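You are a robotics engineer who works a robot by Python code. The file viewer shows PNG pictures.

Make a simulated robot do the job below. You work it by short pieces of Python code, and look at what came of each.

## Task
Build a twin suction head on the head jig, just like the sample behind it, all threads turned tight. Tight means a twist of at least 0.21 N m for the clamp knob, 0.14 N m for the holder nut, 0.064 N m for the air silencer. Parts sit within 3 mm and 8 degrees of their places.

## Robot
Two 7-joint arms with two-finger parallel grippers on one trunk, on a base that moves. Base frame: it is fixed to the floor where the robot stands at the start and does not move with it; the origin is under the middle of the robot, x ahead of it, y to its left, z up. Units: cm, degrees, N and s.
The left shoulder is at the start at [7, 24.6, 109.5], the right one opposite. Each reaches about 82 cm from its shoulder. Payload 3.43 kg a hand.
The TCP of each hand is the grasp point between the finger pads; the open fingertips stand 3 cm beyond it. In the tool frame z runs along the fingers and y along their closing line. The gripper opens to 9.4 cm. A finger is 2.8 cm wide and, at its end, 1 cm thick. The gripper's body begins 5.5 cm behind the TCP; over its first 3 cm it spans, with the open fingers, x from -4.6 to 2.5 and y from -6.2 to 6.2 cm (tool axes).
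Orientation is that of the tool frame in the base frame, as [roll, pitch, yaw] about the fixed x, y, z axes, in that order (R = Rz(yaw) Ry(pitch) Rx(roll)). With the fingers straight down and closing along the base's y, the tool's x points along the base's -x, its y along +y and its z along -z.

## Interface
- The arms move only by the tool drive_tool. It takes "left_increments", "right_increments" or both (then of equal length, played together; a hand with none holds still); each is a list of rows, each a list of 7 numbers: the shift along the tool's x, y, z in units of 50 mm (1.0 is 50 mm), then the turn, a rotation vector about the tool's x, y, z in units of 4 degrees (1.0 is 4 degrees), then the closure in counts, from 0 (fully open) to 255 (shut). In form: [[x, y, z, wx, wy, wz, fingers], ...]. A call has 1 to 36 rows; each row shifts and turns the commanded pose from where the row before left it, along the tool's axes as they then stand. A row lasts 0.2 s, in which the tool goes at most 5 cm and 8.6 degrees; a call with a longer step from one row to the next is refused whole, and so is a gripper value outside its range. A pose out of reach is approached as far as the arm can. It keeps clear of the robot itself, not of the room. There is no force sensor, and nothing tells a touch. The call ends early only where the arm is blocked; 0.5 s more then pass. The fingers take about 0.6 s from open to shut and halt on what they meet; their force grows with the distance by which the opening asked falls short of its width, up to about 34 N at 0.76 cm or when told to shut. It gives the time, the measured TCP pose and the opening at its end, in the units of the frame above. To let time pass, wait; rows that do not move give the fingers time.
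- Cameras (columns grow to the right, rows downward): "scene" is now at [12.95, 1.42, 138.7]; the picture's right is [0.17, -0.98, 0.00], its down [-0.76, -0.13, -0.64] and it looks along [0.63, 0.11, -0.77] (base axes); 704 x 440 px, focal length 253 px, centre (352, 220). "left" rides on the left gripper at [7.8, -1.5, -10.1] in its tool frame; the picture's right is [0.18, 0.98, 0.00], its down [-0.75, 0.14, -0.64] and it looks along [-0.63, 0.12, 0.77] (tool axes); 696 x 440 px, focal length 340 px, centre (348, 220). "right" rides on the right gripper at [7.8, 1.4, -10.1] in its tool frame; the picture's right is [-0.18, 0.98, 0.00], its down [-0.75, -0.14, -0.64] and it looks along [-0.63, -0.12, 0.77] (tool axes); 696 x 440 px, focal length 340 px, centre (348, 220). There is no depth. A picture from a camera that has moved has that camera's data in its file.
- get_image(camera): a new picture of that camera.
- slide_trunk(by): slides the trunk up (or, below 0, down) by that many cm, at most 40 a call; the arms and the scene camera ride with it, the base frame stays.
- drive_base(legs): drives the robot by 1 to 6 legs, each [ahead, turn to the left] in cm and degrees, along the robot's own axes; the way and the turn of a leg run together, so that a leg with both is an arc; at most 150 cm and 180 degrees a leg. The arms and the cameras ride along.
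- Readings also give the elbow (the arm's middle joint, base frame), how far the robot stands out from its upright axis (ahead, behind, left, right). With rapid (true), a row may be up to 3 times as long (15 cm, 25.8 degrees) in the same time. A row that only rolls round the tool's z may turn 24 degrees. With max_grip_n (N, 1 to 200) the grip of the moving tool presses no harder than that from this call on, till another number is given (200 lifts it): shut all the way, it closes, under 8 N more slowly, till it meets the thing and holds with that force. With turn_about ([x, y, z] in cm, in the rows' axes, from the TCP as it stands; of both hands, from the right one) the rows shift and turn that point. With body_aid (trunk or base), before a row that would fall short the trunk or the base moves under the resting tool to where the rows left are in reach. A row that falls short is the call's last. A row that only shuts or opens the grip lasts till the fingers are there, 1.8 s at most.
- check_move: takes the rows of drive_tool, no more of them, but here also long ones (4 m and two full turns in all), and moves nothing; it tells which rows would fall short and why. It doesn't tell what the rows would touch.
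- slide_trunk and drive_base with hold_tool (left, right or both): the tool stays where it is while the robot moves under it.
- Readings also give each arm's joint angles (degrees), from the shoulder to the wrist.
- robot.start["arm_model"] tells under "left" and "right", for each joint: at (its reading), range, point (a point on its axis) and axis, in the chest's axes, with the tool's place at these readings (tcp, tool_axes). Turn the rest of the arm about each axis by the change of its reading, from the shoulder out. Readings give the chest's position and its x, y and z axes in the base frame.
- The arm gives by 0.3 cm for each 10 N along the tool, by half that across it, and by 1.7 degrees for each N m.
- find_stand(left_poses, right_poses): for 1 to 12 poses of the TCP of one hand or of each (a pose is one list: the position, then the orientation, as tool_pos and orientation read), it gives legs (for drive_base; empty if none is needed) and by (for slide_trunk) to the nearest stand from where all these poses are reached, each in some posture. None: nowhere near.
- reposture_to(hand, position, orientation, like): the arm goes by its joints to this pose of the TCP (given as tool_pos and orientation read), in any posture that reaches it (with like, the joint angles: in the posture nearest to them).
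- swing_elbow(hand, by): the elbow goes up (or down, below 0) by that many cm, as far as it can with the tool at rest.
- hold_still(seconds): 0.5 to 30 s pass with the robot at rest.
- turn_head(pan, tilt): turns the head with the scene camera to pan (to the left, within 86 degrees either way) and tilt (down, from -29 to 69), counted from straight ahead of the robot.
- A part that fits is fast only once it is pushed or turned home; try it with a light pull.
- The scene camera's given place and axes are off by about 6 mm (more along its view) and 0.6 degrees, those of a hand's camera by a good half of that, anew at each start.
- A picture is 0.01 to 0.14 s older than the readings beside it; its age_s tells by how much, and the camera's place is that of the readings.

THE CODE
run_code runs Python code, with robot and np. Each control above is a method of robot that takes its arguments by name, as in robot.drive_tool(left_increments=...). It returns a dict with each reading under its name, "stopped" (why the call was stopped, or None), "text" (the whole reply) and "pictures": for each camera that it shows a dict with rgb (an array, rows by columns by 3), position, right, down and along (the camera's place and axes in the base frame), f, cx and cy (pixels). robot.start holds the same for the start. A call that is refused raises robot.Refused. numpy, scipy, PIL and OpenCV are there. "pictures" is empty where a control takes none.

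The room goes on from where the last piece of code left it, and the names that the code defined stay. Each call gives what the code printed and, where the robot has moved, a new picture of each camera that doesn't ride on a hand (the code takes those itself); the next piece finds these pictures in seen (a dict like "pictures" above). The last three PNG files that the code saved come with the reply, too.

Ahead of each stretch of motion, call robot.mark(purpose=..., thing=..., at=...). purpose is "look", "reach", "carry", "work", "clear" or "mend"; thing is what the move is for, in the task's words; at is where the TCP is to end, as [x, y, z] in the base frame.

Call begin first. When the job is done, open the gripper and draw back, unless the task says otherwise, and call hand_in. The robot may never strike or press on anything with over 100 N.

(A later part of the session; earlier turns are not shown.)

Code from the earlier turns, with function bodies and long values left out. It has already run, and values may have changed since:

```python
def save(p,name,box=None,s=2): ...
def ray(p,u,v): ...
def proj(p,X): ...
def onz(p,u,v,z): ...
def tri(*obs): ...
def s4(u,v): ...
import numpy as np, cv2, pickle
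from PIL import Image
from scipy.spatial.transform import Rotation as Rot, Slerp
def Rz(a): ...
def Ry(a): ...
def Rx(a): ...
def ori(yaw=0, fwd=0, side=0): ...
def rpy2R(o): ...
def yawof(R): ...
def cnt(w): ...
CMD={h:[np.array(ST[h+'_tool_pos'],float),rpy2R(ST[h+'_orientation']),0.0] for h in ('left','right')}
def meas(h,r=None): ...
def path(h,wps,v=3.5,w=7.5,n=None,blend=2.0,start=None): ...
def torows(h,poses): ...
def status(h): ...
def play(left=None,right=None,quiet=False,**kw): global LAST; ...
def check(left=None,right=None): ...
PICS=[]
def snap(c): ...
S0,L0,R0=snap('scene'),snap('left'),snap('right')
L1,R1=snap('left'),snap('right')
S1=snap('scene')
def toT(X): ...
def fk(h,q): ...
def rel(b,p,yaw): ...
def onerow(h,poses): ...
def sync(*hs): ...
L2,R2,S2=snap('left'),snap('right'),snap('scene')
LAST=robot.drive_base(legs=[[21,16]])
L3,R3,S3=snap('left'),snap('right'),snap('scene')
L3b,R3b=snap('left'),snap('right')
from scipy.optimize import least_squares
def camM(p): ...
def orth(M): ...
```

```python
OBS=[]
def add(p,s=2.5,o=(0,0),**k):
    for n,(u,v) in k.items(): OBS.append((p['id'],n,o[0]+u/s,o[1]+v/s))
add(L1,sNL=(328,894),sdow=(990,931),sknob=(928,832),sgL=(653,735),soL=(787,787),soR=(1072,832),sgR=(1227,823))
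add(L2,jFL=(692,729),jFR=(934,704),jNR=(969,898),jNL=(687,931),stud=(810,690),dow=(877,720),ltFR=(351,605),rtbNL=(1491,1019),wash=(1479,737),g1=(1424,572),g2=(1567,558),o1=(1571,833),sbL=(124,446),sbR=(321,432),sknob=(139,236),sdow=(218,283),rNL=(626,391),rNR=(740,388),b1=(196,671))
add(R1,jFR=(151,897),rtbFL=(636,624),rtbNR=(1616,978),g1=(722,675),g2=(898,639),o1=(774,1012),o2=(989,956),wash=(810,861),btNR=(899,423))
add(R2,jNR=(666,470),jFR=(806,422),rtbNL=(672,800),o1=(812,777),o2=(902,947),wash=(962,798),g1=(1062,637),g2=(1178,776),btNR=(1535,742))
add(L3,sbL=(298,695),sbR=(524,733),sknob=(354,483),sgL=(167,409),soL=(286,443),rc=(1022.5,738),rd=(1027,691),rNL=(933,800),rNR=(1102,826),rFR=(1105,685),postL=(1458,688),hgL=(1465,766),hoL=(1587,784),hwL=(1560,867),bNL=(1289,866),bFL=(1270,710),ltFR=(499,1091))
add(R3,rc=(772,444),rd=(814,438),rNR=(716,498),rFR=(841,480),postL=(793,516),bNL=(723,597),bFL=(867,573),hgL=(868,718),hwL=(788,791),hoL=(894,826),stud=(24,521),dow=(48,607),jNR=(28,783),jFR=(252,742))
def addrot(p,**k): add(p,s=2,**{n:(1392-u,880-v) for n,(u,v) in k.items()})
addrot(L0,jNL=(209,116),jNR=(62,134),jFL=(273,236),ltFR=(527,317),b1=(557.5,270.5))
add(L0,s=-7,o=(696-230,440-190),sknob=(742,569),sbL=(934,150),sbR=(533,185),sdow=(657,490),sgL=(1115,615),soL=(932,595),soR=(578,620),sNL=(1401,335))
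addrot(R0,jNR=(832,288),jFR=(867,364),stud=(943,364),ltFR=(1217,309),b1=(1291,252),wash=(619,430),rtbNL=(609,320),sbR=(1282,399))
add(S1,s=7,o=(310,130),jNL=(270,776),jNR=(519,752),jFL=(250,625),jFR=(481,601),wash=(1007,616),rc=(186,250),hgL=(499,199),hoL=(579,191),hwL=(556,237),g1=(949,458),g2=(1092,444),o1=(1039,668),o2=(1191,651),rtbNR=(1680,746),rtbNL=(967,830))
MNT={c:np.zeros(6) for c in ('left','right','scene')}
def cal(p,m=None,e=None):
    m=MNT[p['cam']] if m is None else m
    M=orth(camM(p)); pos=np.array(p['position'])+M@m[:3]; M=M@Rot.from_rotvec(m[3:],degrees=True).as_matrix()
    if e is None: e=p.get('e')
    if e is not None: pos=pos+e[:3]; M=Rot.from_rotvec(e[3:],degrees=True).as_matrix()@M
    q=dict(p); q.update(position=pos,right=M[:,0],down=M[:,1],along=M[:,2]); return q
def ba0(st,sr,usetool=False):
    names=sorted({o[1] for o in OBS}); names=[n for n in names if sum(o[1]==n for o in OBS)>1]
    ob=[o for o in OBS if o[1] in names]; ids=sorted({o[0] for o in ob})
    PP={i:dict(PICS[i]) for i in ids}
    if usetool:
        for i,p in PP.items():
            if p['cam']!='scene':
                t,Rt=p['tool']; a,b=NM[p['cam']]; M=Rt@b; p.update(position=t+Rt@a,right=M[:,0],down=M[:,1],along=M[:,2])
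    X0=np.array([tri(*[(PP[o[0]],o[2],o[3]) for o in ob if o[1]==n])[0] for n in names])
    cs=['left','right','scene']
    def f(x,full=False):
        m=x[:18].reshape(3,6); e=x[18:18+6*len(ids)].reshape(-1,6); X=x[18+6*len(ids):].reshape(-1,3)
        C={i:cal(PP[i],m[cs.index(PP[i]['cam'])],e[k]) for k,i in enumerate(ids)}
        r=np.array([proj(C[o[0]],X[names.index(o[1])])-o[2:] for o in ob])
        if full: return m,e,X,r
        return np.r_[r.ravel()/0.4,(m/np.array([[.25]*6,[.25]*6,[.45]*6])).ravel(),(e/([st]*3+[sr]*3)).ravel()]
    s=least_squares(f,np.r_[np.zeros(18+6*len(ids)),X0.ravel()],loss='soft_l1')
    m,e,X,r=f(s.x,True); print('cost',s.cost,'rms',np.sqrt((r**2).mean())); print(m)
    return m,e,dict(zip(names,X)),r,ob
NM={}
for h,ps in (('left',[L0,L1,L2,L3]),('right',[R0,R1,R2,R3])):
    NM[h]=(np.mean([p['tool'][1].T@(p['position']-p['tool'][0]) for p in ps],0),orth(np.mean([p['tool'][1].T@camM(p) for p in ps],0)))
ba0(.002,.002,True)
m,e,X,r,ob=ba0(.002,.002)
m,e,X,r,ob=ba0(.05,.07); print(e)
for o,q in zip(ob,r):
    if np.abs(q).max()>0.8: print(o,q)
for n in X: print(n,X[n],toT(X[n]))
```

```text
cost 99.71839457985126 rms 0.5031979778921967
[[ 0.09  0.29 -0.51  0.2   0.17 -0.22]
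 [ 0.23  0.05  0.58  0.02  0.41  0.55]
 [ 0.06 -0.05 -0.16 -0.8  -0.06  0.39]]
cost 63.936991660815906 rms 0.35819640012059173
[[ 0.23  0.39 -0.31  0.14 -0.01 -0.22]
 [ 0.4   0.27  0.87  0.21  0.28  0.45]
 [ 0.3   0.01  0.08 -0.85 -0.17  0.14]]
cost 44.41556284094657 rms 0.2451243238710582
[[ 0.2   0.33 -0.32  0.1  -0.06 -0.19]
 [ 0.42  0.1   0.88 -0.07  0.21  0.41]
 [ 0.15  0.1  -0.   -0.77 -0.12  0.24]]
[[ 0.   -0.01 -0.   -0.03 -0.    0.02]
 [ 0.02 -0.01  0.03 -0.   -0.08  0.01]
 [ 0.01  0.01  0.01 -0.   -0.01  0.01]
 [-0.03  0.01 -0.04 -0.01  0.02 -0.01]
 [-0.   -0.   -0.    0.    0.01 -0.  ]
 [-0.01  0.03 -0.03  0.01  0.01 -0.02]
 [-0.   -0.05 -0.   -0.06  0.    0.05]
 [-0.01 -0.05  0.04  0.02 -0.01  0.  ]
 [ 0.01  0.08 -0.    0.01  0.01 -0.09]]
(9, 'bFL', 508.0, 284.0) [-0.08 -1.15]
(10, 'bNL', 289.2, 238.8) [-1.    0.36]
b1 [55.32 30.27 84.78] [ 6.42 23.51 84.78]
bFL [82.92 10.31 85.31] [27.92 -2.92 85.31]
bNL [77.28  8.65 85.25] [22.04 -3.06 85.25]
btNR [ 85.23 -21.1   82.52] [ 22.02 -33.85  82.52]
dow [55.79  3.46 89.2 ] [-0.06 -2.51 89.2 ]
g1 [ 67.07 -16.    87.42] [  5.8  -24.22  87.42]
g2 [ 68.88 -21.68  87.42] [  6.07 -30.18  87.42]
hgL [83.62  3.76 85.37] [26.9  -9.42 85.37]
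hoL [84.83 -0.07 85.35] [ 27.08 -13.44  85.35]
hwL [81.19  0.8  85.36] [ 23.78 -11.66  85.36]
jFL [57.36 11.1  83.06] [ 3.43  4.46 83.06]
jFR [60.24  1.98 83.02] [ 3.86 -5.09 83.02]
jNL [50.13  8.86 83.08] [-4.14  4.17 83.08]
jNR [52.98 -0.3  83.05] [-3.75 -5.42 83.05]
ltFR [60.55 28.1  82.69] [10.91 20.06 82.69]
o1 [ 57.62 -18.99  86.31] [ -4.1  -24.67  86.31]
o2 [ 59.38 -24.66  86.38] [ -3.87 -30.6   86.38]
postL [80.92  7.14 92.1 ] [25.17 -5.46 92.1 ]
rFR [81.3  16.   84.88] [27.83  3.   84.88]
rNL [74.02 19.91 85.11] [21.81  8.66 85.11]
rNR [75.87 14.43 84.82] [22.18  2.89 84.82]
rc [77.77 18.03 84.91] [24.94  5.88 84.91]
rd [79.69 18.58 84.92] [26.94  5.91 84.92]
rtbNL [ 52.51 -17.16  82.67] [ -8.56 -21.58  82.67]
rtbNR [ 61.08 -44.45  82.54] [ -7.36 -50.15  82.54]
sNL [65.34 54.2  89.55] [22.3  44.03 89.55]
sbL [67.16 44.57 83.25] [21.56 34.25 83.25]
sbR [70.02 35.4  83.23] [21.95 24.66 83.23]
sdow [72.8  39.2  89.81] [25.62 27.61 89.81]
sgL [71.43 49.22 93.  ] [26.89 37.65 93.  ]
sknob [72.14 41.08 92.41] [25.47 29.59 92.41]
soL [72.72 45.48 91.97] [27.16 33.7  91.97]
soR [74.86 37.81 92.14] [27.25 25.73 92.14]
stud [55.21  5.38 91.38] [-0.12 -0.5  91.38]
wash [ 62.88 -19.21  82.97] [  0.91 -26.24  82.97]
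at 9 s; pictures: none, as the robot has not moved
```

```python
from scipy.ndimage import map_coordinates, gaussian_filter
import scipy.sparse as sp
V={}      # world parameters
def val(a): return V[a] if isinstance(a,str) else (a() if callable(a) else a)
class Circ:
    def __init__(s,x,y,z,r,a0=0,a1=360): s.a=(x,y,z,r); s.rng=(a0,a1)
    def ts(s,n): return np.linspace(*s.rng,n,endpoint=False)
    def __call__(s,t,c):
        x,y,z,r=map(val,s.a); b=np.arctan2(c[1]-y,c[0]-x)+np.radians(t)   # 0 = side toward the camera
        return np.stack([x+r*np.cos(b),y+r*np.sin(b),z+0*b],1)
class Seg:
    def __init__(s,A,B,t0=.06,t1=.94): s.A,s.B,s.rng=A,B,(t0,t1)
    def ts(s,n): return np.linspace(*s.rng,n)
    def __call__(s,t,c): A,B=s.A(),s.B(); return A+np.outer(t,B-A)
class Sil:
    def __init__(s,x,y,z0,z1,r,side): s.a=(x,y,z0,z1,r); s.side=side
    def ts(s,n): return np.linspace(0,1,n)
    def __call__(s,t,c):
        x,y,z0,z1,r=map(val,s.a); d=np.hypot(c[0]-x,c[1]-y); b=np.arctan2(c[1]-y,c[0]-x)+s.side*np.arccos(min(r/d,1))
        return np.stack([x+r*np.cos(b)+0*t,y+r*np.sin(b)+0*t,z0+(z1-z0)*t],1)
def sils(*a): return [Sil(*a,1),Sil(*a,-1)]
def loc(n,dx,dy,z):
    def f():
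        a=np.radians(V[n+'a']); X,Y=val(dx),val(dy)
        return np.array([V[n+'x']+X*np.cos(a)-Y*np.sin(a),V[n+'y']+X*np.sin(a)+Y*np.cos(a),val(z)])
    return f
def rect(n,z=None):
    c=[loc(n,(lambda i=i:i*V[n+'d']/2),(lambda j=j:j*V[n+'w']/2),z or n+'z') for i,j in ((-1,1),(-1,-1),(1,-1),(1,1))]
    return [Seg(c[k],c[(k+1)%4]) for k in range(4)]   # near, right, far, left
GM={'left':[[(0,0),(1740,0),(1620,300),(1545,410),(1490,500),(1300,715),(1240,725),(1200,795),(1125,790),(1122,640),(1195,430),(590,355),(648,570),(590,695),(530,690),(440,575),(235,260)]],
    'right':[[(0,0),(1740,0),(1540,265),(1480,365),(1300,610),(1250,630),(1200,722),(1145,725),(1080,590),(1140,365),(470,458),(565,680),(558,838),(480,848),(415,772),(360,765),(100,540),(0,445)]]}
def gmask(p):
    m=np.ones((440,p['rgb'].shape[1]),np.uint8)
    if p['cam']!='scene' and not p.get('nomask'):
        for poly in p.get('gm',GM[p['cam']]): cv2.fillPoly(m,[np.round(np.array(poly)/2.5).astype(np.int32)],0)
    return m
def measure(p,cv,sr=2.0,step=1.5,thr=6,pol=0):
    c=cal(p); t=cv.ts(40); Z=(cv(t,c['position'])-c['position'])@c['along']
    if Z.min()<3: return None
    uv=proj(c,cv(t,c['position'])); n=int(np.clip(np.linalg.norm(np.diff(uv,axis=0),axis=1).sum()/step,8,70))
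    t=cv.ts(n); uv=proj(c,cv(t,c['position'])); tg=proj(c,cv(t+1e-3,c['position']))-uv; tg/=np.linalg.norm(tg,axis=1)[:,None]; nr=np.stack([-tg[:,1],tg[:,0]],1)
    if 'fl' not in p: p['fl']=[gaussian_filter(p['rgb'][...,k].astype(np.float32),0.5) for k in range(3)]; p['mask']=gmask(p)
    H,W=p['mask'].shape; ok=(uv[:,0]>4)&(uv[:,0]<W-4)&(uv[:,1]>4)&(uv[:,1]<H-4)
    ok[ok]&=p['mask'][uv[ok,1].astype(int),uv[ok,0].astype(int)]>0
    if ok.sum()<3: return None
    t,uv,nr,tg=t[ok],uv[ok],nr[ok],tg[ok]
    s=np.arange(-sr-.5,sr+.51,.125); prof=0
    for o in (-.5,0,.5):
        Q=uv[:,None]+s[None,:,None]*nr[:,None]+o*tg[:,None]
        prof=prof+np.stack([map_coordinates(f,[Q[...,1]-.5,Q[...,0]-.5],order=1,mode='nearest') for f in p['fl']],-1)/3
    d=prof[:,8:]-prof[:,:-8]; s=s[4:-4]
    g=np.sqrt((d**2).mean(-1))
    if pol: g=g*(pol*d.mean(-1)>0)
    g=gaussian_filter(g,(0,1.5),mode='nearest')
    k=g.argmax(1); gm=g.max(1); ok=(k>0)&(k<len(s)-1)&(gm>thr)
    if ok.sum()<3: return None
    k=np.clip(k,1,len(s)-2); i=np.arange(len(k)); a,b,e=g[i,k-1],g[i,k],g[i,k+1]
    off=s[k]+.125*.5*(a-e)/np.minimum(a-2*b+e,-1e-6)
    return t[ok],(uv+off[:,None]*nr)[ok],nr[ok]
def show(p,curves,name,box=None,s=None,pts=True,pad=25):
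    c=cal(p); UV=[proj(c,cv(cv.ts(60),c['position'])) for cv in curves]
    if box is None:
        A=np.concatenate(UV); box=(int(max(0,A[:,0].min()-pad)),int(max(0,A[:,1].min()-pad)),int(min(p['rgb'].shape[1],A[:,0].max()+pad)),int(min(440,A[:,1].max()+pad)))
    s=s or min(1500/(box[2]-box[0]),1000/(box[3]-box[1]),10)
    im=cv2.resize(np.ascontiguousarray(p['rgb'][box[1]:box[3],box[0]:box[2]]),None,fx=s,fy=s,interpolation=cv2.INTER_CUBIC)
    for uv in UV:
        for q in (uv-box[:2])*s-.5:
            if np.abs(q).max()<5000: cv2.circle(im,tuple(int(round(x*8)) for x in q),8,(255,0,255),-1,cv2.LINE_AA,3)
    if name: Image.fromarray(im).save(name); print(name,'box',box,'s',round(s,3))
    return im
def solve(items,free,mounts=(),srs=(2.5,1.5,1.2),pe=None,prior={},extra=None,verbose=True,sig=.3):
    """items: (picture, curve[, polarity]); free: names in V; mounts: cameras; pe: (cm,deg) pose noise for each picture"""
    pics=list({it[0]['id']:it[0] for it in items}.values())
    if pe:
        for p in pics: p.setdefault('e',np.zeros(6))
    def get(): return np.r_[[V[n] for n in free],np.ravel([MNT[c] for c in mounts]),np.ravel([p['e'] for p in pics] if pe else [])]
    def put(x):
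        for i,n in enumerate(free): V[n]=x[i]
        k=len(free)
        for c in mounts: MNT[c]=x[k:k+6].copy(); k+=6
        if pe:
            for p in pics: p['e']=x[k:k+6].copy(); k+=6
    for sr in srs:
        M=[(it,measure(it[0],it[1],sr,pol=it[2] if len(it)>2 else 0)) for it in items]; M=[m for m in M if m[1] is not None]
        def res(x):
            put(x); C={p['id']:cal(p) for p in pics}; out=[]
            for it,(t,uv,nr) in M:
                c=C[it[0]['id']]; out.append(((proj(c,it[1](t,c['position']))-uv)*nr).sum(1))
            pr=[(V[n]-a)/b for n,(a,b) in prior.items()]
            for c in mounts: pr+=list(MNT[c]/(np.array([.3,.3,.6,.3,.3,.3])*(1.7 if c=='scene' else 1)))
            if pe:
                for p in pics: pr+=list(p['e']/([pe[0]]*3+[pe[1]]*3))
            if extra: pr+=list(extra())
            return out,np.array(pr)
        x=get(); wt=np.concatenate([np.full(len(m[1][0]),min(1,(6/len(m[1][0]))**.5)) for m in M])/sig
        for itn in range(2):
            o,pr=res(x); r0=np.r_[np.concatenate(o),pr]; ne=len(wt)
            Jm=np.stack([(np.r_[np.concatenate((q:=res(x+1e-4*np.eye(len(x))[j]))[0]),q[1]]-r0)/1e-4 for j in range(len(x))],1)
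            dx=np.zeros(len(x))
            for k in range(12):
                rr=(r0+Jm@dx)[:ne]; cc=max(.35,sr*.6**k)
                w=np.r_[wt/np.sqrt(1+(rr/cc)**2),np.ones(len(pr))]
                A=Jm*w[:,None]; Hs=A.T@A+1e-2*np.eye(len(x)); dx=-np.linalg.solve(Hs,A.T@(r0*w))
            x=x+dx
        o,pr=res(x)
    sd=np.sqrt(np.diag(np.linalg.inv(Hs))); a=np.concatenate(o)
    if verbose: print(f'n {len(a)} med {np.median(np.abs(a)):.2f} |',' '.join(f'{n}={V[n]:.3f}({sd[i]:.3f})' for i,n in enumerate(free)))
    return dict(sd=sd,M=M,res=o)
for c,mm in zip(('left','right','scene'),m): MNT[c]=mm.copy()
V.update(jx=55.19,jy=5.42,jz=86.75,jr=3.0, jpx=55.19,jpy=5.42,jpz=82.8,jpa=17.4,jpd=10,jpw=12,
 rtx=0,rty=0,rtz=82.5,rta=17.4,rtd=22,rtw=30, rx=77.77,ry=18.03,rz=84.9,ra=17.4,rd=6,rw=5.8)
def onzc(p,u,v,z,s=2.5): return onz(cal(p),u/s,v/s,z)
for n,(p,u,v) in dict(rtNL=(R2,649,795),rtFL=(R1,620,616),rtNR=(R1,1646,997),btNR=(R2,1537,768),btFR=(R2,1692,658),btNL=(L3,844,879),btFL=(L3,886,646),ltFR=(L2,351,605)).items(): print(n,onzc(p,u,v,82.45))
for u,v in ((653,974),(1007,933),(957,682),(665,711)): print(onzc(L2,u,v,82.7))
print(onzc(L2,817,765,86.6),onzc(L2,728,770,86.6),tri((cal(L2),817/2.5,765/2.5),(cal(R3),115/2.5,597/2.5)))
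print(onzc(L0,1392-941,880-275,82.45,2),onzc(S3,171,327,82.45,1),onzc(S3,308,349,82.45,1))
```

```text
rtNL [ 51.67 -16.6   82.45]
rtFL [ 72.68 -10.06  82.45]
rtNR [ 60.66 -45.21  82.45]
btNR [ 84.65 -21.98  82.45]
btFR [ 94.33 -18.88  82.45]
btNL [71.01 21.9  82.45]
btFL [80.51 24.96 82.45]
ltFR [60.69 28.22 82.45]
[48.74  9.59 82.7 ]
[52.23 -1.76 82.7 ]
[61.71  1.13 82.7 ]
[58.13 12.53 82.7 ]
[55.19  5.37 86.6 ] [54.45  8.26 86.6 ] (array([55.07,  5.36, 86.9 ]), [array([-0.4, -0.2]), array([-0.3,  0.4])])
[51.77 56.73 82.45] [30.91 50.02 82.45] [40.17 21.4  82.45]
at 9 s; pictures: none, as the robot has not moved
```

```python
V.update(jx=55.13,jy=5.37,jz=86.75,jr=3.0,jpx=55.2,jpy=5.37,jpz=82.7,jpa=17.2,
 rtx=66.67,rty=-27.63,rtz=82.45,rta=17.4,rtd=22,rtw=30,
 btx=82.63,bty=1.5,bta=17.4,btd=10,btw=46, ltx=45.72,lty=39.24,lta=17.4,ltd=22,ltw=30,
 rcr=.38,rdo=2.0,rdr=.3, bx=84.4,by=-4.0,bz=85.35,ba=17.4,bd=6,bw=28.5, wx=62.88,wy=-19.21,wz=82.8,wr=1.1,
 sx=72.1,sy=41.1,sz=89.6,sa=17.4,sd=6,sw=28.5)
for n,z in (('hgL',0.45),('hoL',.4),('hwL',.4)): V.update({n+'x':X[n][0],n+'y':X[n][1],n+'r':z})
V.update(bx=X['bNL'][0]/2+X['bFL'][0]/2+14.25*np.sin(np.radians(17.4)),by=X['bNL'][1]/2+X['bFL'][1]/2-14.25*np.cos(np.radians(17.4)))
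def faredges(p,n,z=None):
    c=cal(p)['position']; out=[]
    for s in rect(n,z):
        A,B=s.A(),s.B(); d=B-A; inner=np.array([-d[1],d[0]])
        if (c-A)[:2]@inner>0: out.append(s)
    return out
def lc(n,dx,dy,z,r,*a): f=loc(n,dx,dy,z); return Circ(lambda:f()[0],lambda:f()[1],z,r,*a)
def world(p,parts=True):
    cv=[Circ('jx','jy','jz','jr')]+faredges(p,'jp')+faredges(p,'rt')+faredges(p,'bt','rtz')+faredges(p,'lt','rtz')
    if parts: cv+=rect('r')+[Circ('rx','ry','rz','rcr'),lc('r','rdo',0,'rz','rdr'),Circ('wx','wy','wz','wr',100,260)]+faredges(p,'b')+[Circ(n+'x',n+'y','bz',n+'r') for n in ('hgL','hoL','hwL')]
    return cv
show(L2,world(L2),'a.png',(0,0,696,440),2.5); show(R3,world(R3),'b.png',(0,0,696,440),2.5); _=show(L3,world(L3),'c.png',(0,0,696,440),2.5)
```

```text
a.png box (0, 0, 696, 440) s 2.5
b.png box (0, 0, 696, 440) s 2.5
c.png box (0, 0, 696, 440) s 2.5
at 9 s; pictures: a.png, b.png, c.png
```

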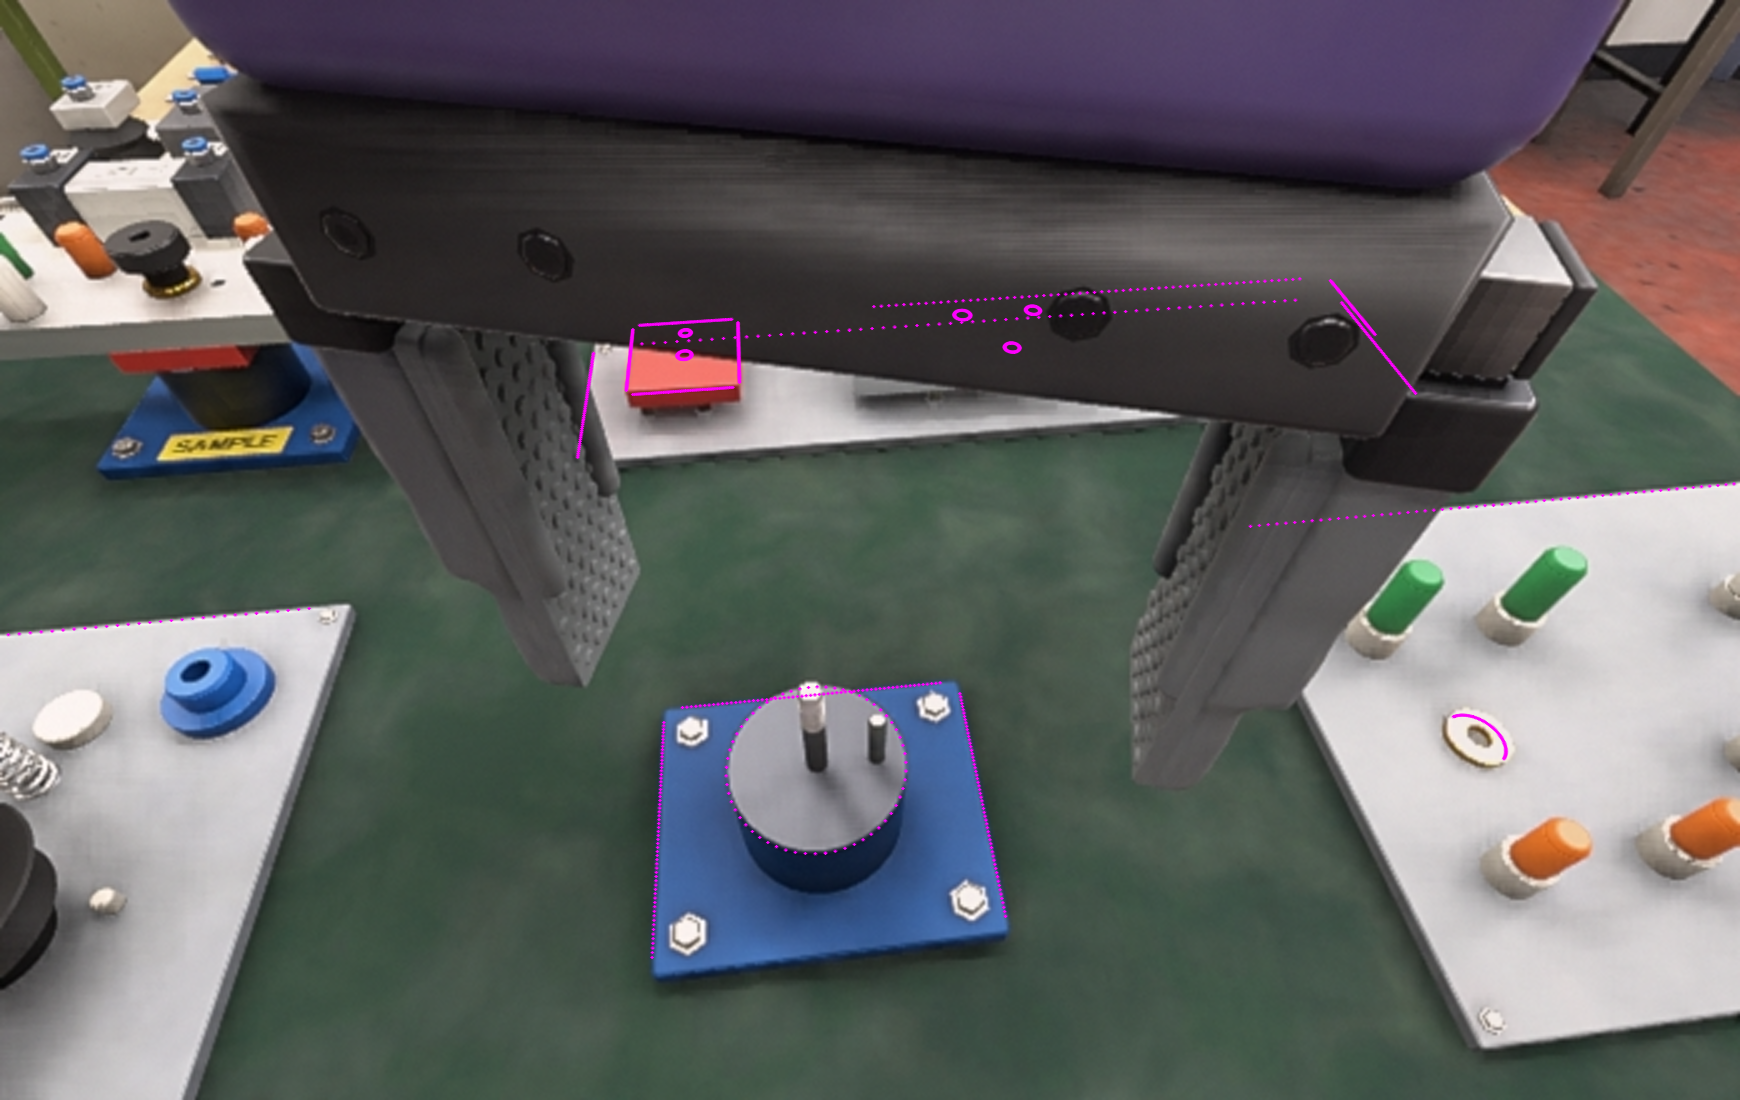

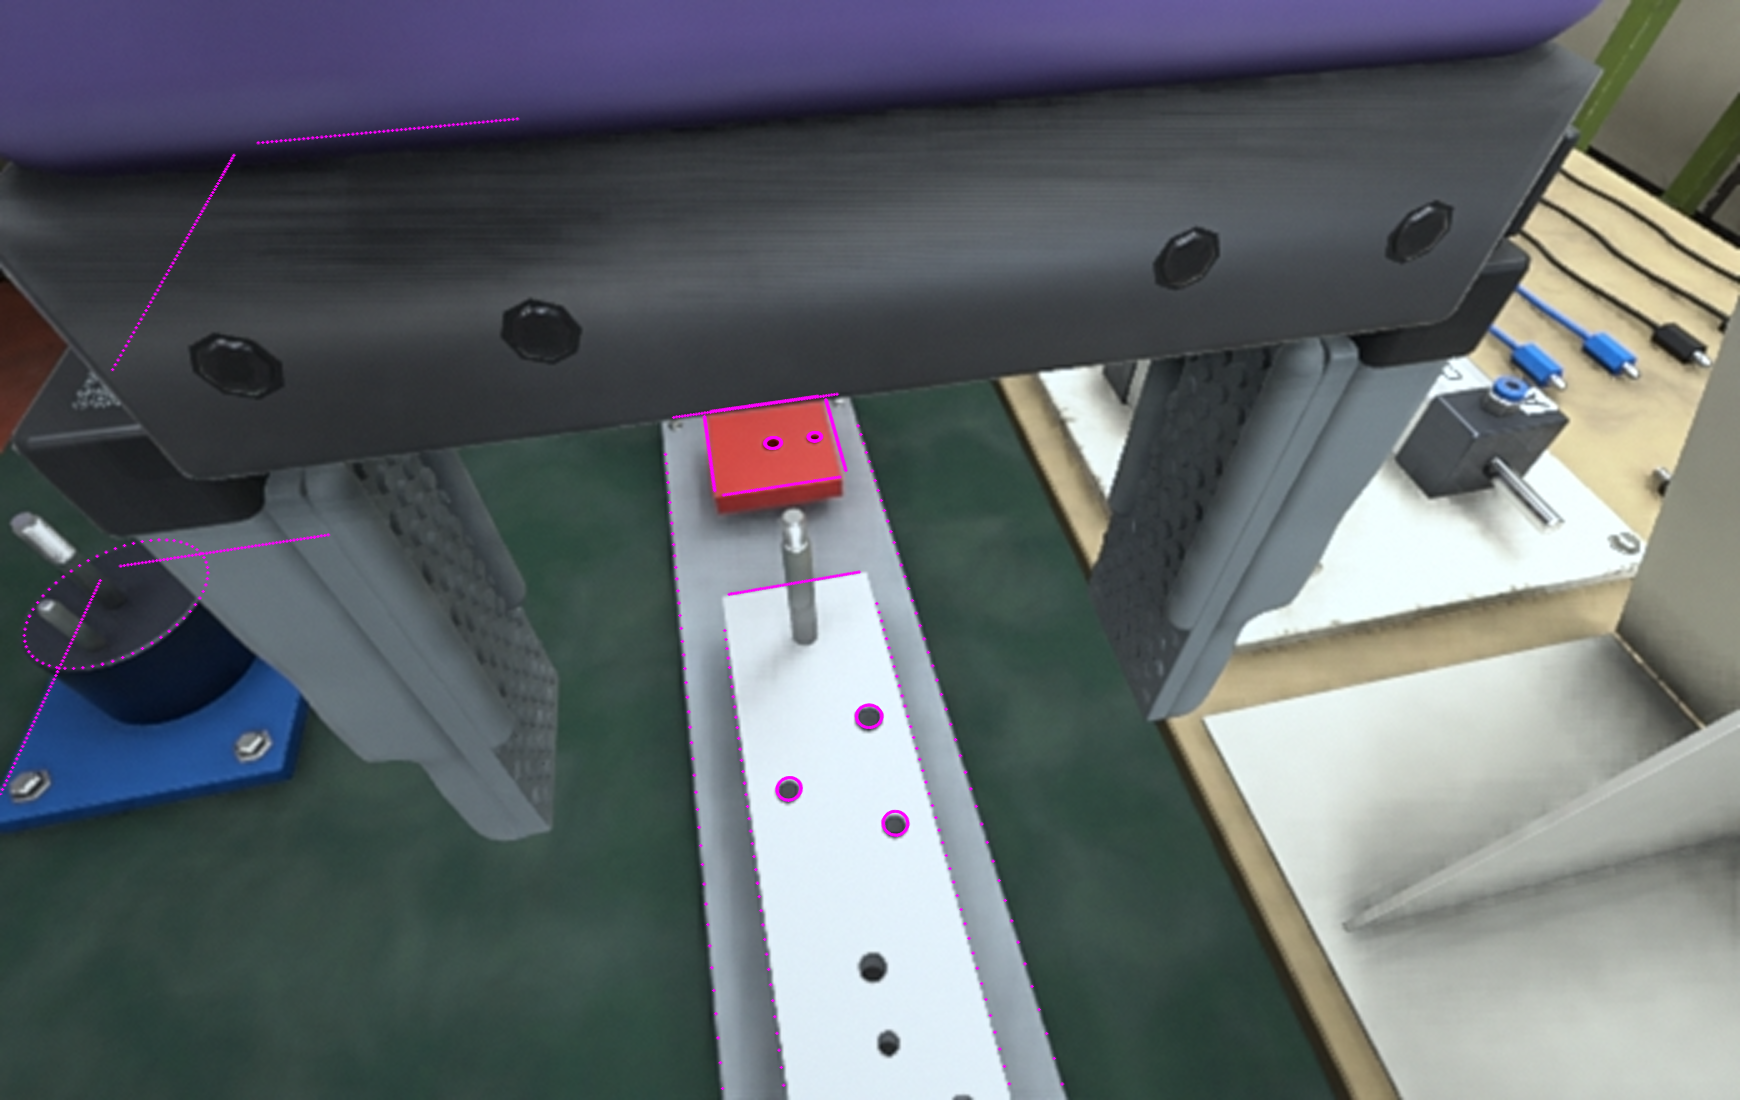

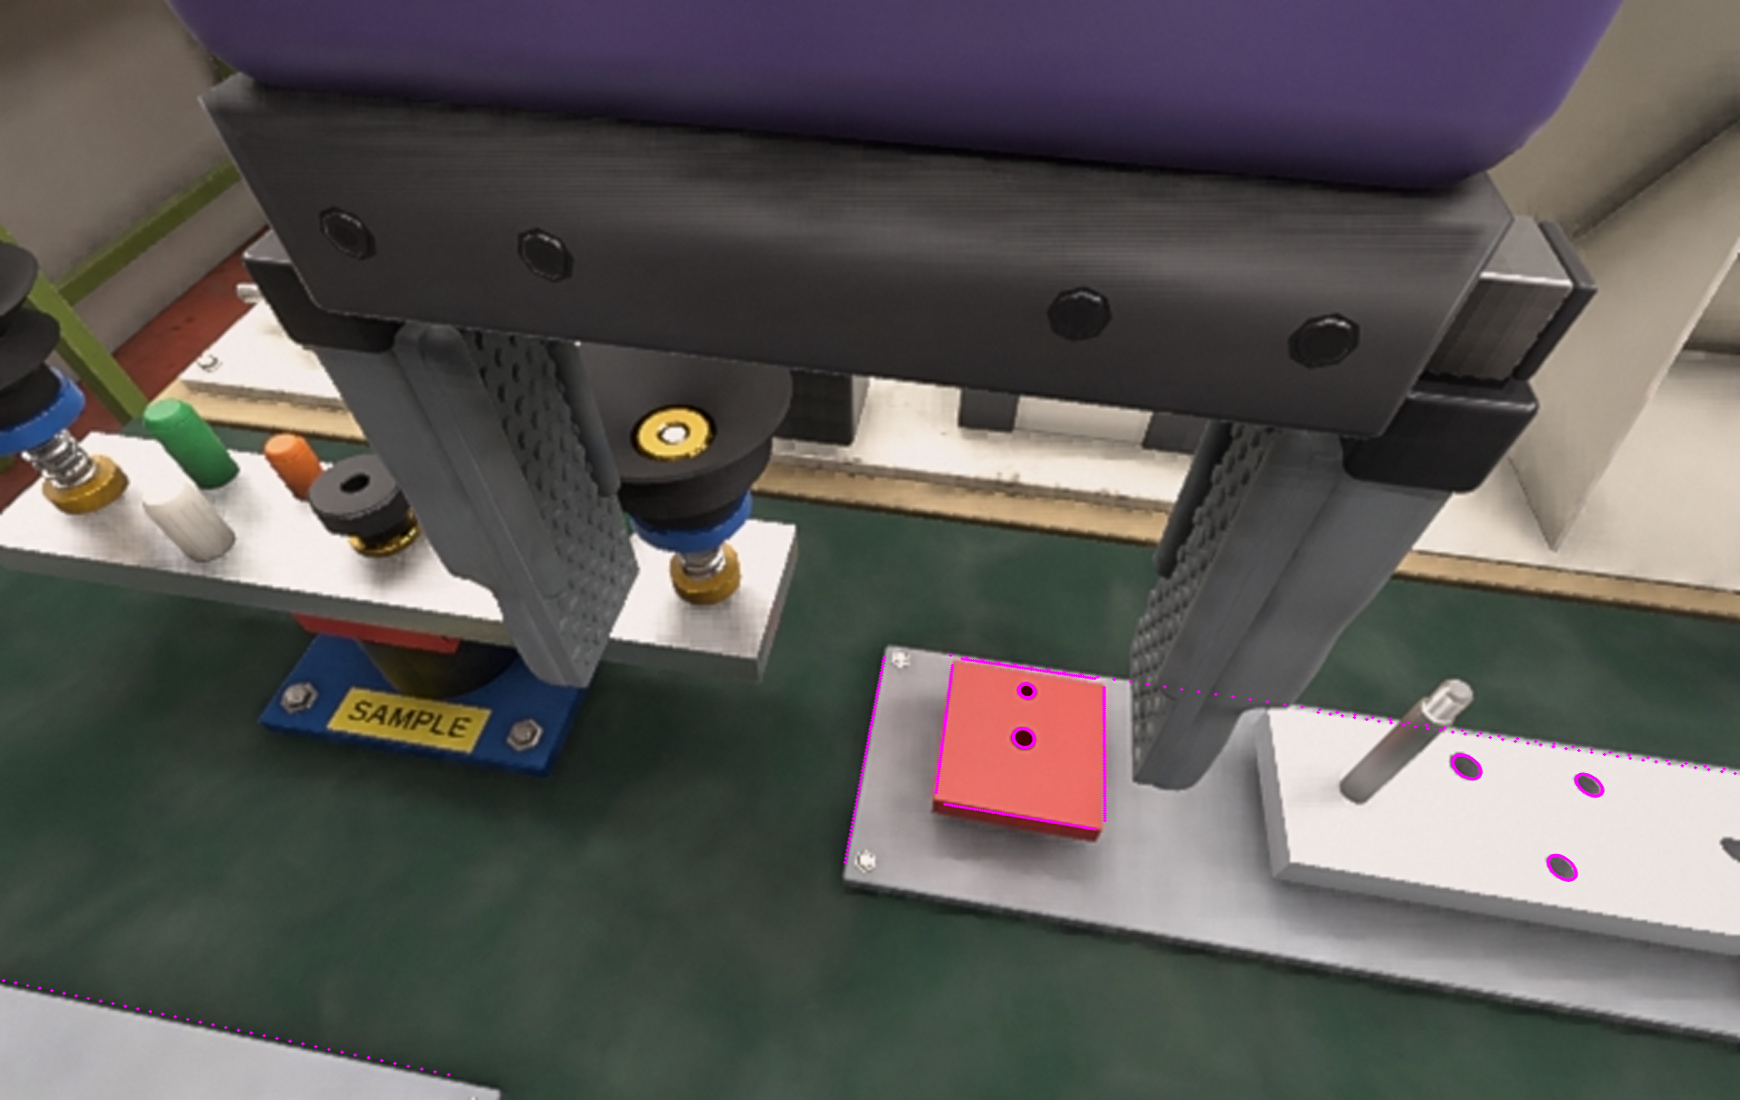

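```python
NOMM={'left':(np.array([7.77,-1.46,-10.17]),Rot.from_euler('xyz',[39.92,0,-100.62],degrees=True).as_matrix()),
      'right':(np.array([7.77,1.44,-10.17]),Rot.from_euler('xyz',[39.92,0,-79.38],degrees=True).as_matrix())}
def toolcam(h,p=None):
    a,M=NOMM[h]; q=dict(p or {}); q.update(cam=h,position=a,right=M[:,0],down=M[:,1],along=M[:,2],f=340.4,cx=348.,cy=220.); q.pop('e',None); return q
V.update(s1y=2.0,s2y=4.2,s_x=2.5,s_z=-6.3,f_x=1.1,f_z=3.0)
GO=[('left',lambda:[V['s_x'],V['s2y'],V['s_z']],(347,233)),('left',lambda:[V['s_x'],V['s1y'],V['s_z']],(545,254.5)),('left',lambda:[V['s_x'],-V['s1y'],V['s_z']],(1079,314)),('left',lambda:[V['s_x'],-V['s2y'],V['s_z']],(1324,341)),
('right',lambda:[V['s_x'],V['s2y'],V['s_z']],(237,366)),('right',lambda:[V['s_x'],V['s1y'],V['s_z']],(541,331)),('right',lambda:[V['s_x'],-V['s1y'],V['s_z']],(1186,258)),('right',lambda:[V['s_x'],-V['s2y'],V['s_z']],(1419,231))]
def gres(): return np.ravel([proj(cal(toolcam(h)),f())-np.array(uv)/2.5 for h,f,uv in GO])
def pres():
    C={i:cal(PICS[i]) for i in {o[0] for o in OBS}}; out=[]
    for n,ob in PG.items(): 
        A=np.zeros((3,3));b=np.zeros(3)
        for o in ob:
            c,d=ray(C[o[0]],o[2],o[3]);M=np.eye(3)-np.outer(d,d);A+=M;b+=M@c
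        Xn=np.linalg.solve(A,b); out+=[proj(C[o[0]],Xn)-o[2:] for o in ob]
    return np.ravel(out)
PG={n:[o for o in OBS if o[1]==n] for n in X if n not in ('bFL','bNL','rNL','rNR','rFR')}
items=[(p,c) for p in (L0,L2,L3,R0,R1,R2,R3) for c in world(p)]+[(p,c) for p in (S1,S3) for c in world(p,False)]+[(L1,c) for c in rect('s')[:1]]
FREE='jx jy jz jr jpx jpy jpz jpa jpd jpw rtx rty rtz rta rtd rtw btx bty bta btd btw ltx lty lta ltd ltw rx ry rz ra rd rw rcr rdo rdr wx wy wz wr bx by bz ba bd hgLx hgLy hgLr hoLx hoLy hoLr hwLx hwLy hwLr sx sz sa'.split()
import time; t0=time.time()
out=solve(items,FREE,mounts=('left','right','scene'),pe=(.06,.07),extra=lambda:pres()/.6,srs=(2.5,1.5))
print(time.time()-t0)
for c in MNT: print(c,MNT[c])
print(out['sd'][len(FREE):len(FREE)+18].reshape(3,6))
for p in (L0,L1,L2,L3,R0,R1,R2,R3,S1,S3): print(p['cam'],p['id'],p['e'])
for h,uvs in (('left',[(347,233),(545,254.5),(1079,314),(1324,341)]),('right',[(237,366),(541,331),(1186,258),(1419,231)])):
    c=cal(toolcam(h))
    for u,v in uvs:
        o,d=ray(c,u/2.5,v/2.5); print(h,'screw',o+d*(2.5-o[0])/d[0])
for h,uvs in (('left',[(585,686,1),(639,571,1),(1135,781,-1),(1130,652,-1)]),('right',[(551,830,1),(558,680,1),(1150,718,-1),(1089,590,-1)])):
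    c=cal(toolcam(h))
    for u,v,sg in uvs: print(h,'tip',onz(c,u/2.5,v/2.5,3.0))
```

```text
n 2825 med 0.12 | jx=55.213(0.052) jy=5.354(0.054) jz=86.919(0.142) jr=2.954(0.009) jpx=55.180(0.057) jpy=5.332(0.054) jpz=82.927(0.152) jpa=17.442(0.135) jpd=9.953(0.073) jpw=11.900(0.032) rtx=66.657(0.069) rty=-27.704(0.077) rtz=82.708(0.145) rta=17.468(0.102) rtd=22.018(0.048) rtw=30.074(0.080) btx=82.670(0.064) bty=1.425(0.064) bta=17.421(0.098) btd=9.998(0.029) btw=45.953(0.080) ltx=46.110(4.266) lty=39.189(1.340) lta=17.410(0.102) ltd=21.128(8.941) ltw=29.995(0.059) rx=77.709(0.063) ry=17.965(0.061) rz=85.164(0.143) ra=16.371(0.206) rd=5.775(0.018) rw=5.785(0.020) rcr=0.410(0.011) rdo=2.019(0.017) rdr=0.304(0.011) wx=62.931(0.061) wy=-19.196(0.062) wz=83.315(0.153) wr=1.151(0.019) bx=84.405(0.060) by=-4.056(0.067) bz=85.600(0.144) ba=17.490(0.118) bd=5.875(0.021) hgLx=83.602(0.064) hgLy=3.790(0.063) hgLr=0.488(0.009) hoLx=84.807(0.065) hoLy=-0.035(0.065) hoLr=0.386(0.008) hwLx=81.173(0.061) hwLy=0.826(0.062) hwLr=0.389(0.008) sx=72.100(10.000) sz=89.600(10.000) sa=17.400(10.000)
2.819106101989746
left [ 0.14  0.25 -0.35  0.08  0.07 -0.24]
right [ 0.37 -0.14  0.76 -0.16  0.28  0.27]
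scene [ 0.07 -0.03 -0.09 -0.81 -0.08  0.15]
[[0.07 0.11 0.1  0.08 0.07 0.08]
 [0.06 0.11 0.11 0.07 0.07 0.07]
 [0.11 0.13 0.13 0.09 0.09 0.08]]
left 1 [-0.02  0.02 -0.01  0.01  0.03  0.  ]
left 3 [ 0.01 -0.   -0.01 -0.02 -0.    0.01]
left 6 [ 0.01  0.02 -0.01  0.01 -0.01  0.  ]
left 9 [ 0.01 -0.04  0.03 -0.01 -0.04 -0.01]
right 2 [ 0.05 -0.   -0.01 -0.05 -0.02  0.03]
right 4 [-0.06 -0.01  0.    0.02 -0.02 -0.04]
right 7 [-0.   -0.06 -0.   -0.05  0.01  0.02]
right 10 [ 0.    0.08  0.01 -0.01  0.02 -0.02]
scene 5 [ 0.01 -0.02  0.01 -0.01 -0.01  0.01]
scene 11 [-0.01  0.01 -0.01  0.    0.03 -0.02]
left screw [ 2.5   3.82 -6.53]
left screw [ 2.5   2.06 -6.54]
left screw [ 2.5  -2.21 -6.54]
left screw [ 2.5  -3.96 -6.54]
right screw [ 2.5   3.9  -6.46]
right screw [ 2.5   2.13 -6.47]
right screw [ 2.5  -2.17 -6.48]
right screw [ 2.5  -3.93 -6.48]
left tip [1.29 4.79 3.  ]
left tip [-1.4   4.78  3.  ]
left tip [ 1.28 -4.9   3.  ]
left tip [-1.3  -4.83  3.  ]
right tip [1.42 4.77 3.  ]
right tip [-1.26  4.76  3.  ]
right tip [ 1.36 -4.94  3.  ]
right tip [-1.37 -4.88  3.  ]
at 9 s; pictures: none, as the robot has not moved
```

```python
V.update(f_x=1.35,f_y=4.82,s1y=2.14,s2y=3.9,s_z=-6.5)
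for h,uvs in (('left',[(585,686,1,1),(639,571,-1,1),(1135,781,1,-1),(1130,652,-1,-1)]),('right',[(551,830,1,1),(558,680,-1,1),(1150,718,1,-1),(1089,590,-1,-1)])):
    for u,v,a,b in uvs: GO.append((h,(lambda a=a,b=b:[a*V['f_x'],b*V['f_y'],3.0]),(u,v)))
FREE=[f for f in FREE if f not in('sx','sz','sa')]+['f_x','f_y','s1y','s2y','s_x','s_z']
items=[it for it in items if it[0] is not L1]
out=solve(items,FREE,mounts=('left','right','scene'),pe=(.04,.04),extra=lambda:np.r_[pres()/.6,gres()/1.0],srs=(1.5,),prior={'ltd':(22,.05)})
for c in MNT: print(c,MNT[c])
print(gres().reshape(-1,2).T)
for p in (L0,L1,L2,L3,R0,R1,R2,R3,S1,S3): print(p['cam'],p['id'],p['e'])
for n,ob in PG.items(): X[n]=tri(*[(cal(PICS[o[0]]),o[2],o[3]) for o in ob])[0]
print({n:X[n] for n in ('stud','dow','postL','sknob','sdow','sgL','soL','sNL','g1','o1','b1')})
save(L2,'a.png',(280,260,380,360),10); save(R3,'b.png',(0,190,130,300),10); save(L3,'c.png',(350,250,696,400),5)
```

```text
n 2829 med 0.12 | jx=55.197(0.031) jy=5.389(0.028) jz=86.910(0.047) jr=2.952(0.008) jpx=55.161(0.036) jpy=5.366(0.027) jpz=82.915(0.062) jpa=17.440(0.118) jpd=9.963(0.068) jpw=11.895(0.027) rtx=66.622(0.037) rty=-27.651(0.044) rtz=82.700(0.048) rta=17.454(0.072) rtd=22.009(0.034) rtw=30.057(0.057) btx=82.637(0.036) bty=1.464(0.031) bta=17.400(0.065) btd=9.996(0.025) btw=45.920(0.050) ltx=45.683(0.047) lty=39.084(0.041) lta=17.403(0.077) ltd=22.000(0.050) ltw=29.982(0.042) rx=77.688(0.036) ry=17.995(0.029) rz=85.147(0.047) ra=16.355(0.194) rd=5.778(0.016) rw=5.783(0.018) rcr=0.411(0.011) rdo=2.016(0.017) rdr=0.304(0.011) wx=62.903(0.035) wy=-19.147(0.033) wz=83.299(0.065) wr=1.155(0.019) bx=84.376(0.034) by=-4.024(0.039) bz=85.580(0.047) ba=17.495(0.096) bd=5.881(0.019) hgLx=83.575(0.037) hgLy=3.821(0.033) hgLr=0.488(0.009) hoLx=84.778(0.037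) hoLy=-0.006(0.034) hoLr=0.386(0.008) hwLx=81.144(0.035) hwLy=0.856(0.032) hwLr=0.390(0.008) f_x=1.338(0.018) f_y=4.826(0.021) s1y=2.191(0.028) s2y=3.994(0.048) s_x=2.363(0.066) s_z=-6.410(0.056)
left [ 0.1   0.27 -0.34  0.08  0.08 -0.23]
right [ 0.32 -0.17  0.78 -0.2   0.29  0.29]
scene [ 0.04 -0.02 -0.05 -0.81 -0.09  0.16]
[[ 0.18  0.12  0.09  0.04 -0.04  0.13  0.22  0.17 -0.6  -0.71 -0.82  0.67 -0.44 -0.46 -1.42  0.24]
 [-0.1   0.12  0.12  0.24 -0.59 -0.22  0.1   0.47  0.28  0.32  0.49 -1.25 -0.9  -0.59  0.51  1.09]]
left 1 [-0.02  0.01 -0.01  0.01  0.02  0.  ]
left 3 [ 0.01 -0.   -0.01 -0.02 -0.    0.01]
left 6 [ 0.02  0.03  0.    0.01 -0.    0.01]
left 9 [ 0.02 -0.03  0.03 -0.01 -0.03 -0.02]
right 2 [ 0.02 -0.01 -0.01 -0.04 -0.01  0.03]
right 4 [-0.08 -0.01 -0.01  0.01  0.01 -0.02]
right 7 [ 0.01 -0.05 -0.02 -0.03  0.    0.01]
right 10 [ 0.02  0.08  0.01  0.02  0.   -0.02]
scene 5 [ 0.01 -0.01  0.01 -0.01 -0.01  0.01]
scene 11 [-0.01  0.   -0.01  0.    0.02 -0.01]
{'stud': array([55.18,  5.39, 91.55]), 'dow': array([55.78,  3.48, 89.4 ]), 'postL': array([80.84,  7.23, 92.32]), 'sknob': array([72.22, 41.12, 92.4 ]), 'sdow': array([72.85, 39.22, 89.81]), 'sgL': array([71.5 , 49.27, 92.97]), 'soL': array([72.77, 45.5 , 91.95]), 'sNL': array([65.33, 54.21, 89.56]), 'g1': array([ 67.08, -15.91,  87.65]), 'o1': array([ 57.63, -18.91,  86.54]), 'b1': array([55.35, 30.29, 84.76])}
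at 9 s; pictures: a.png, b.png, c.png
```

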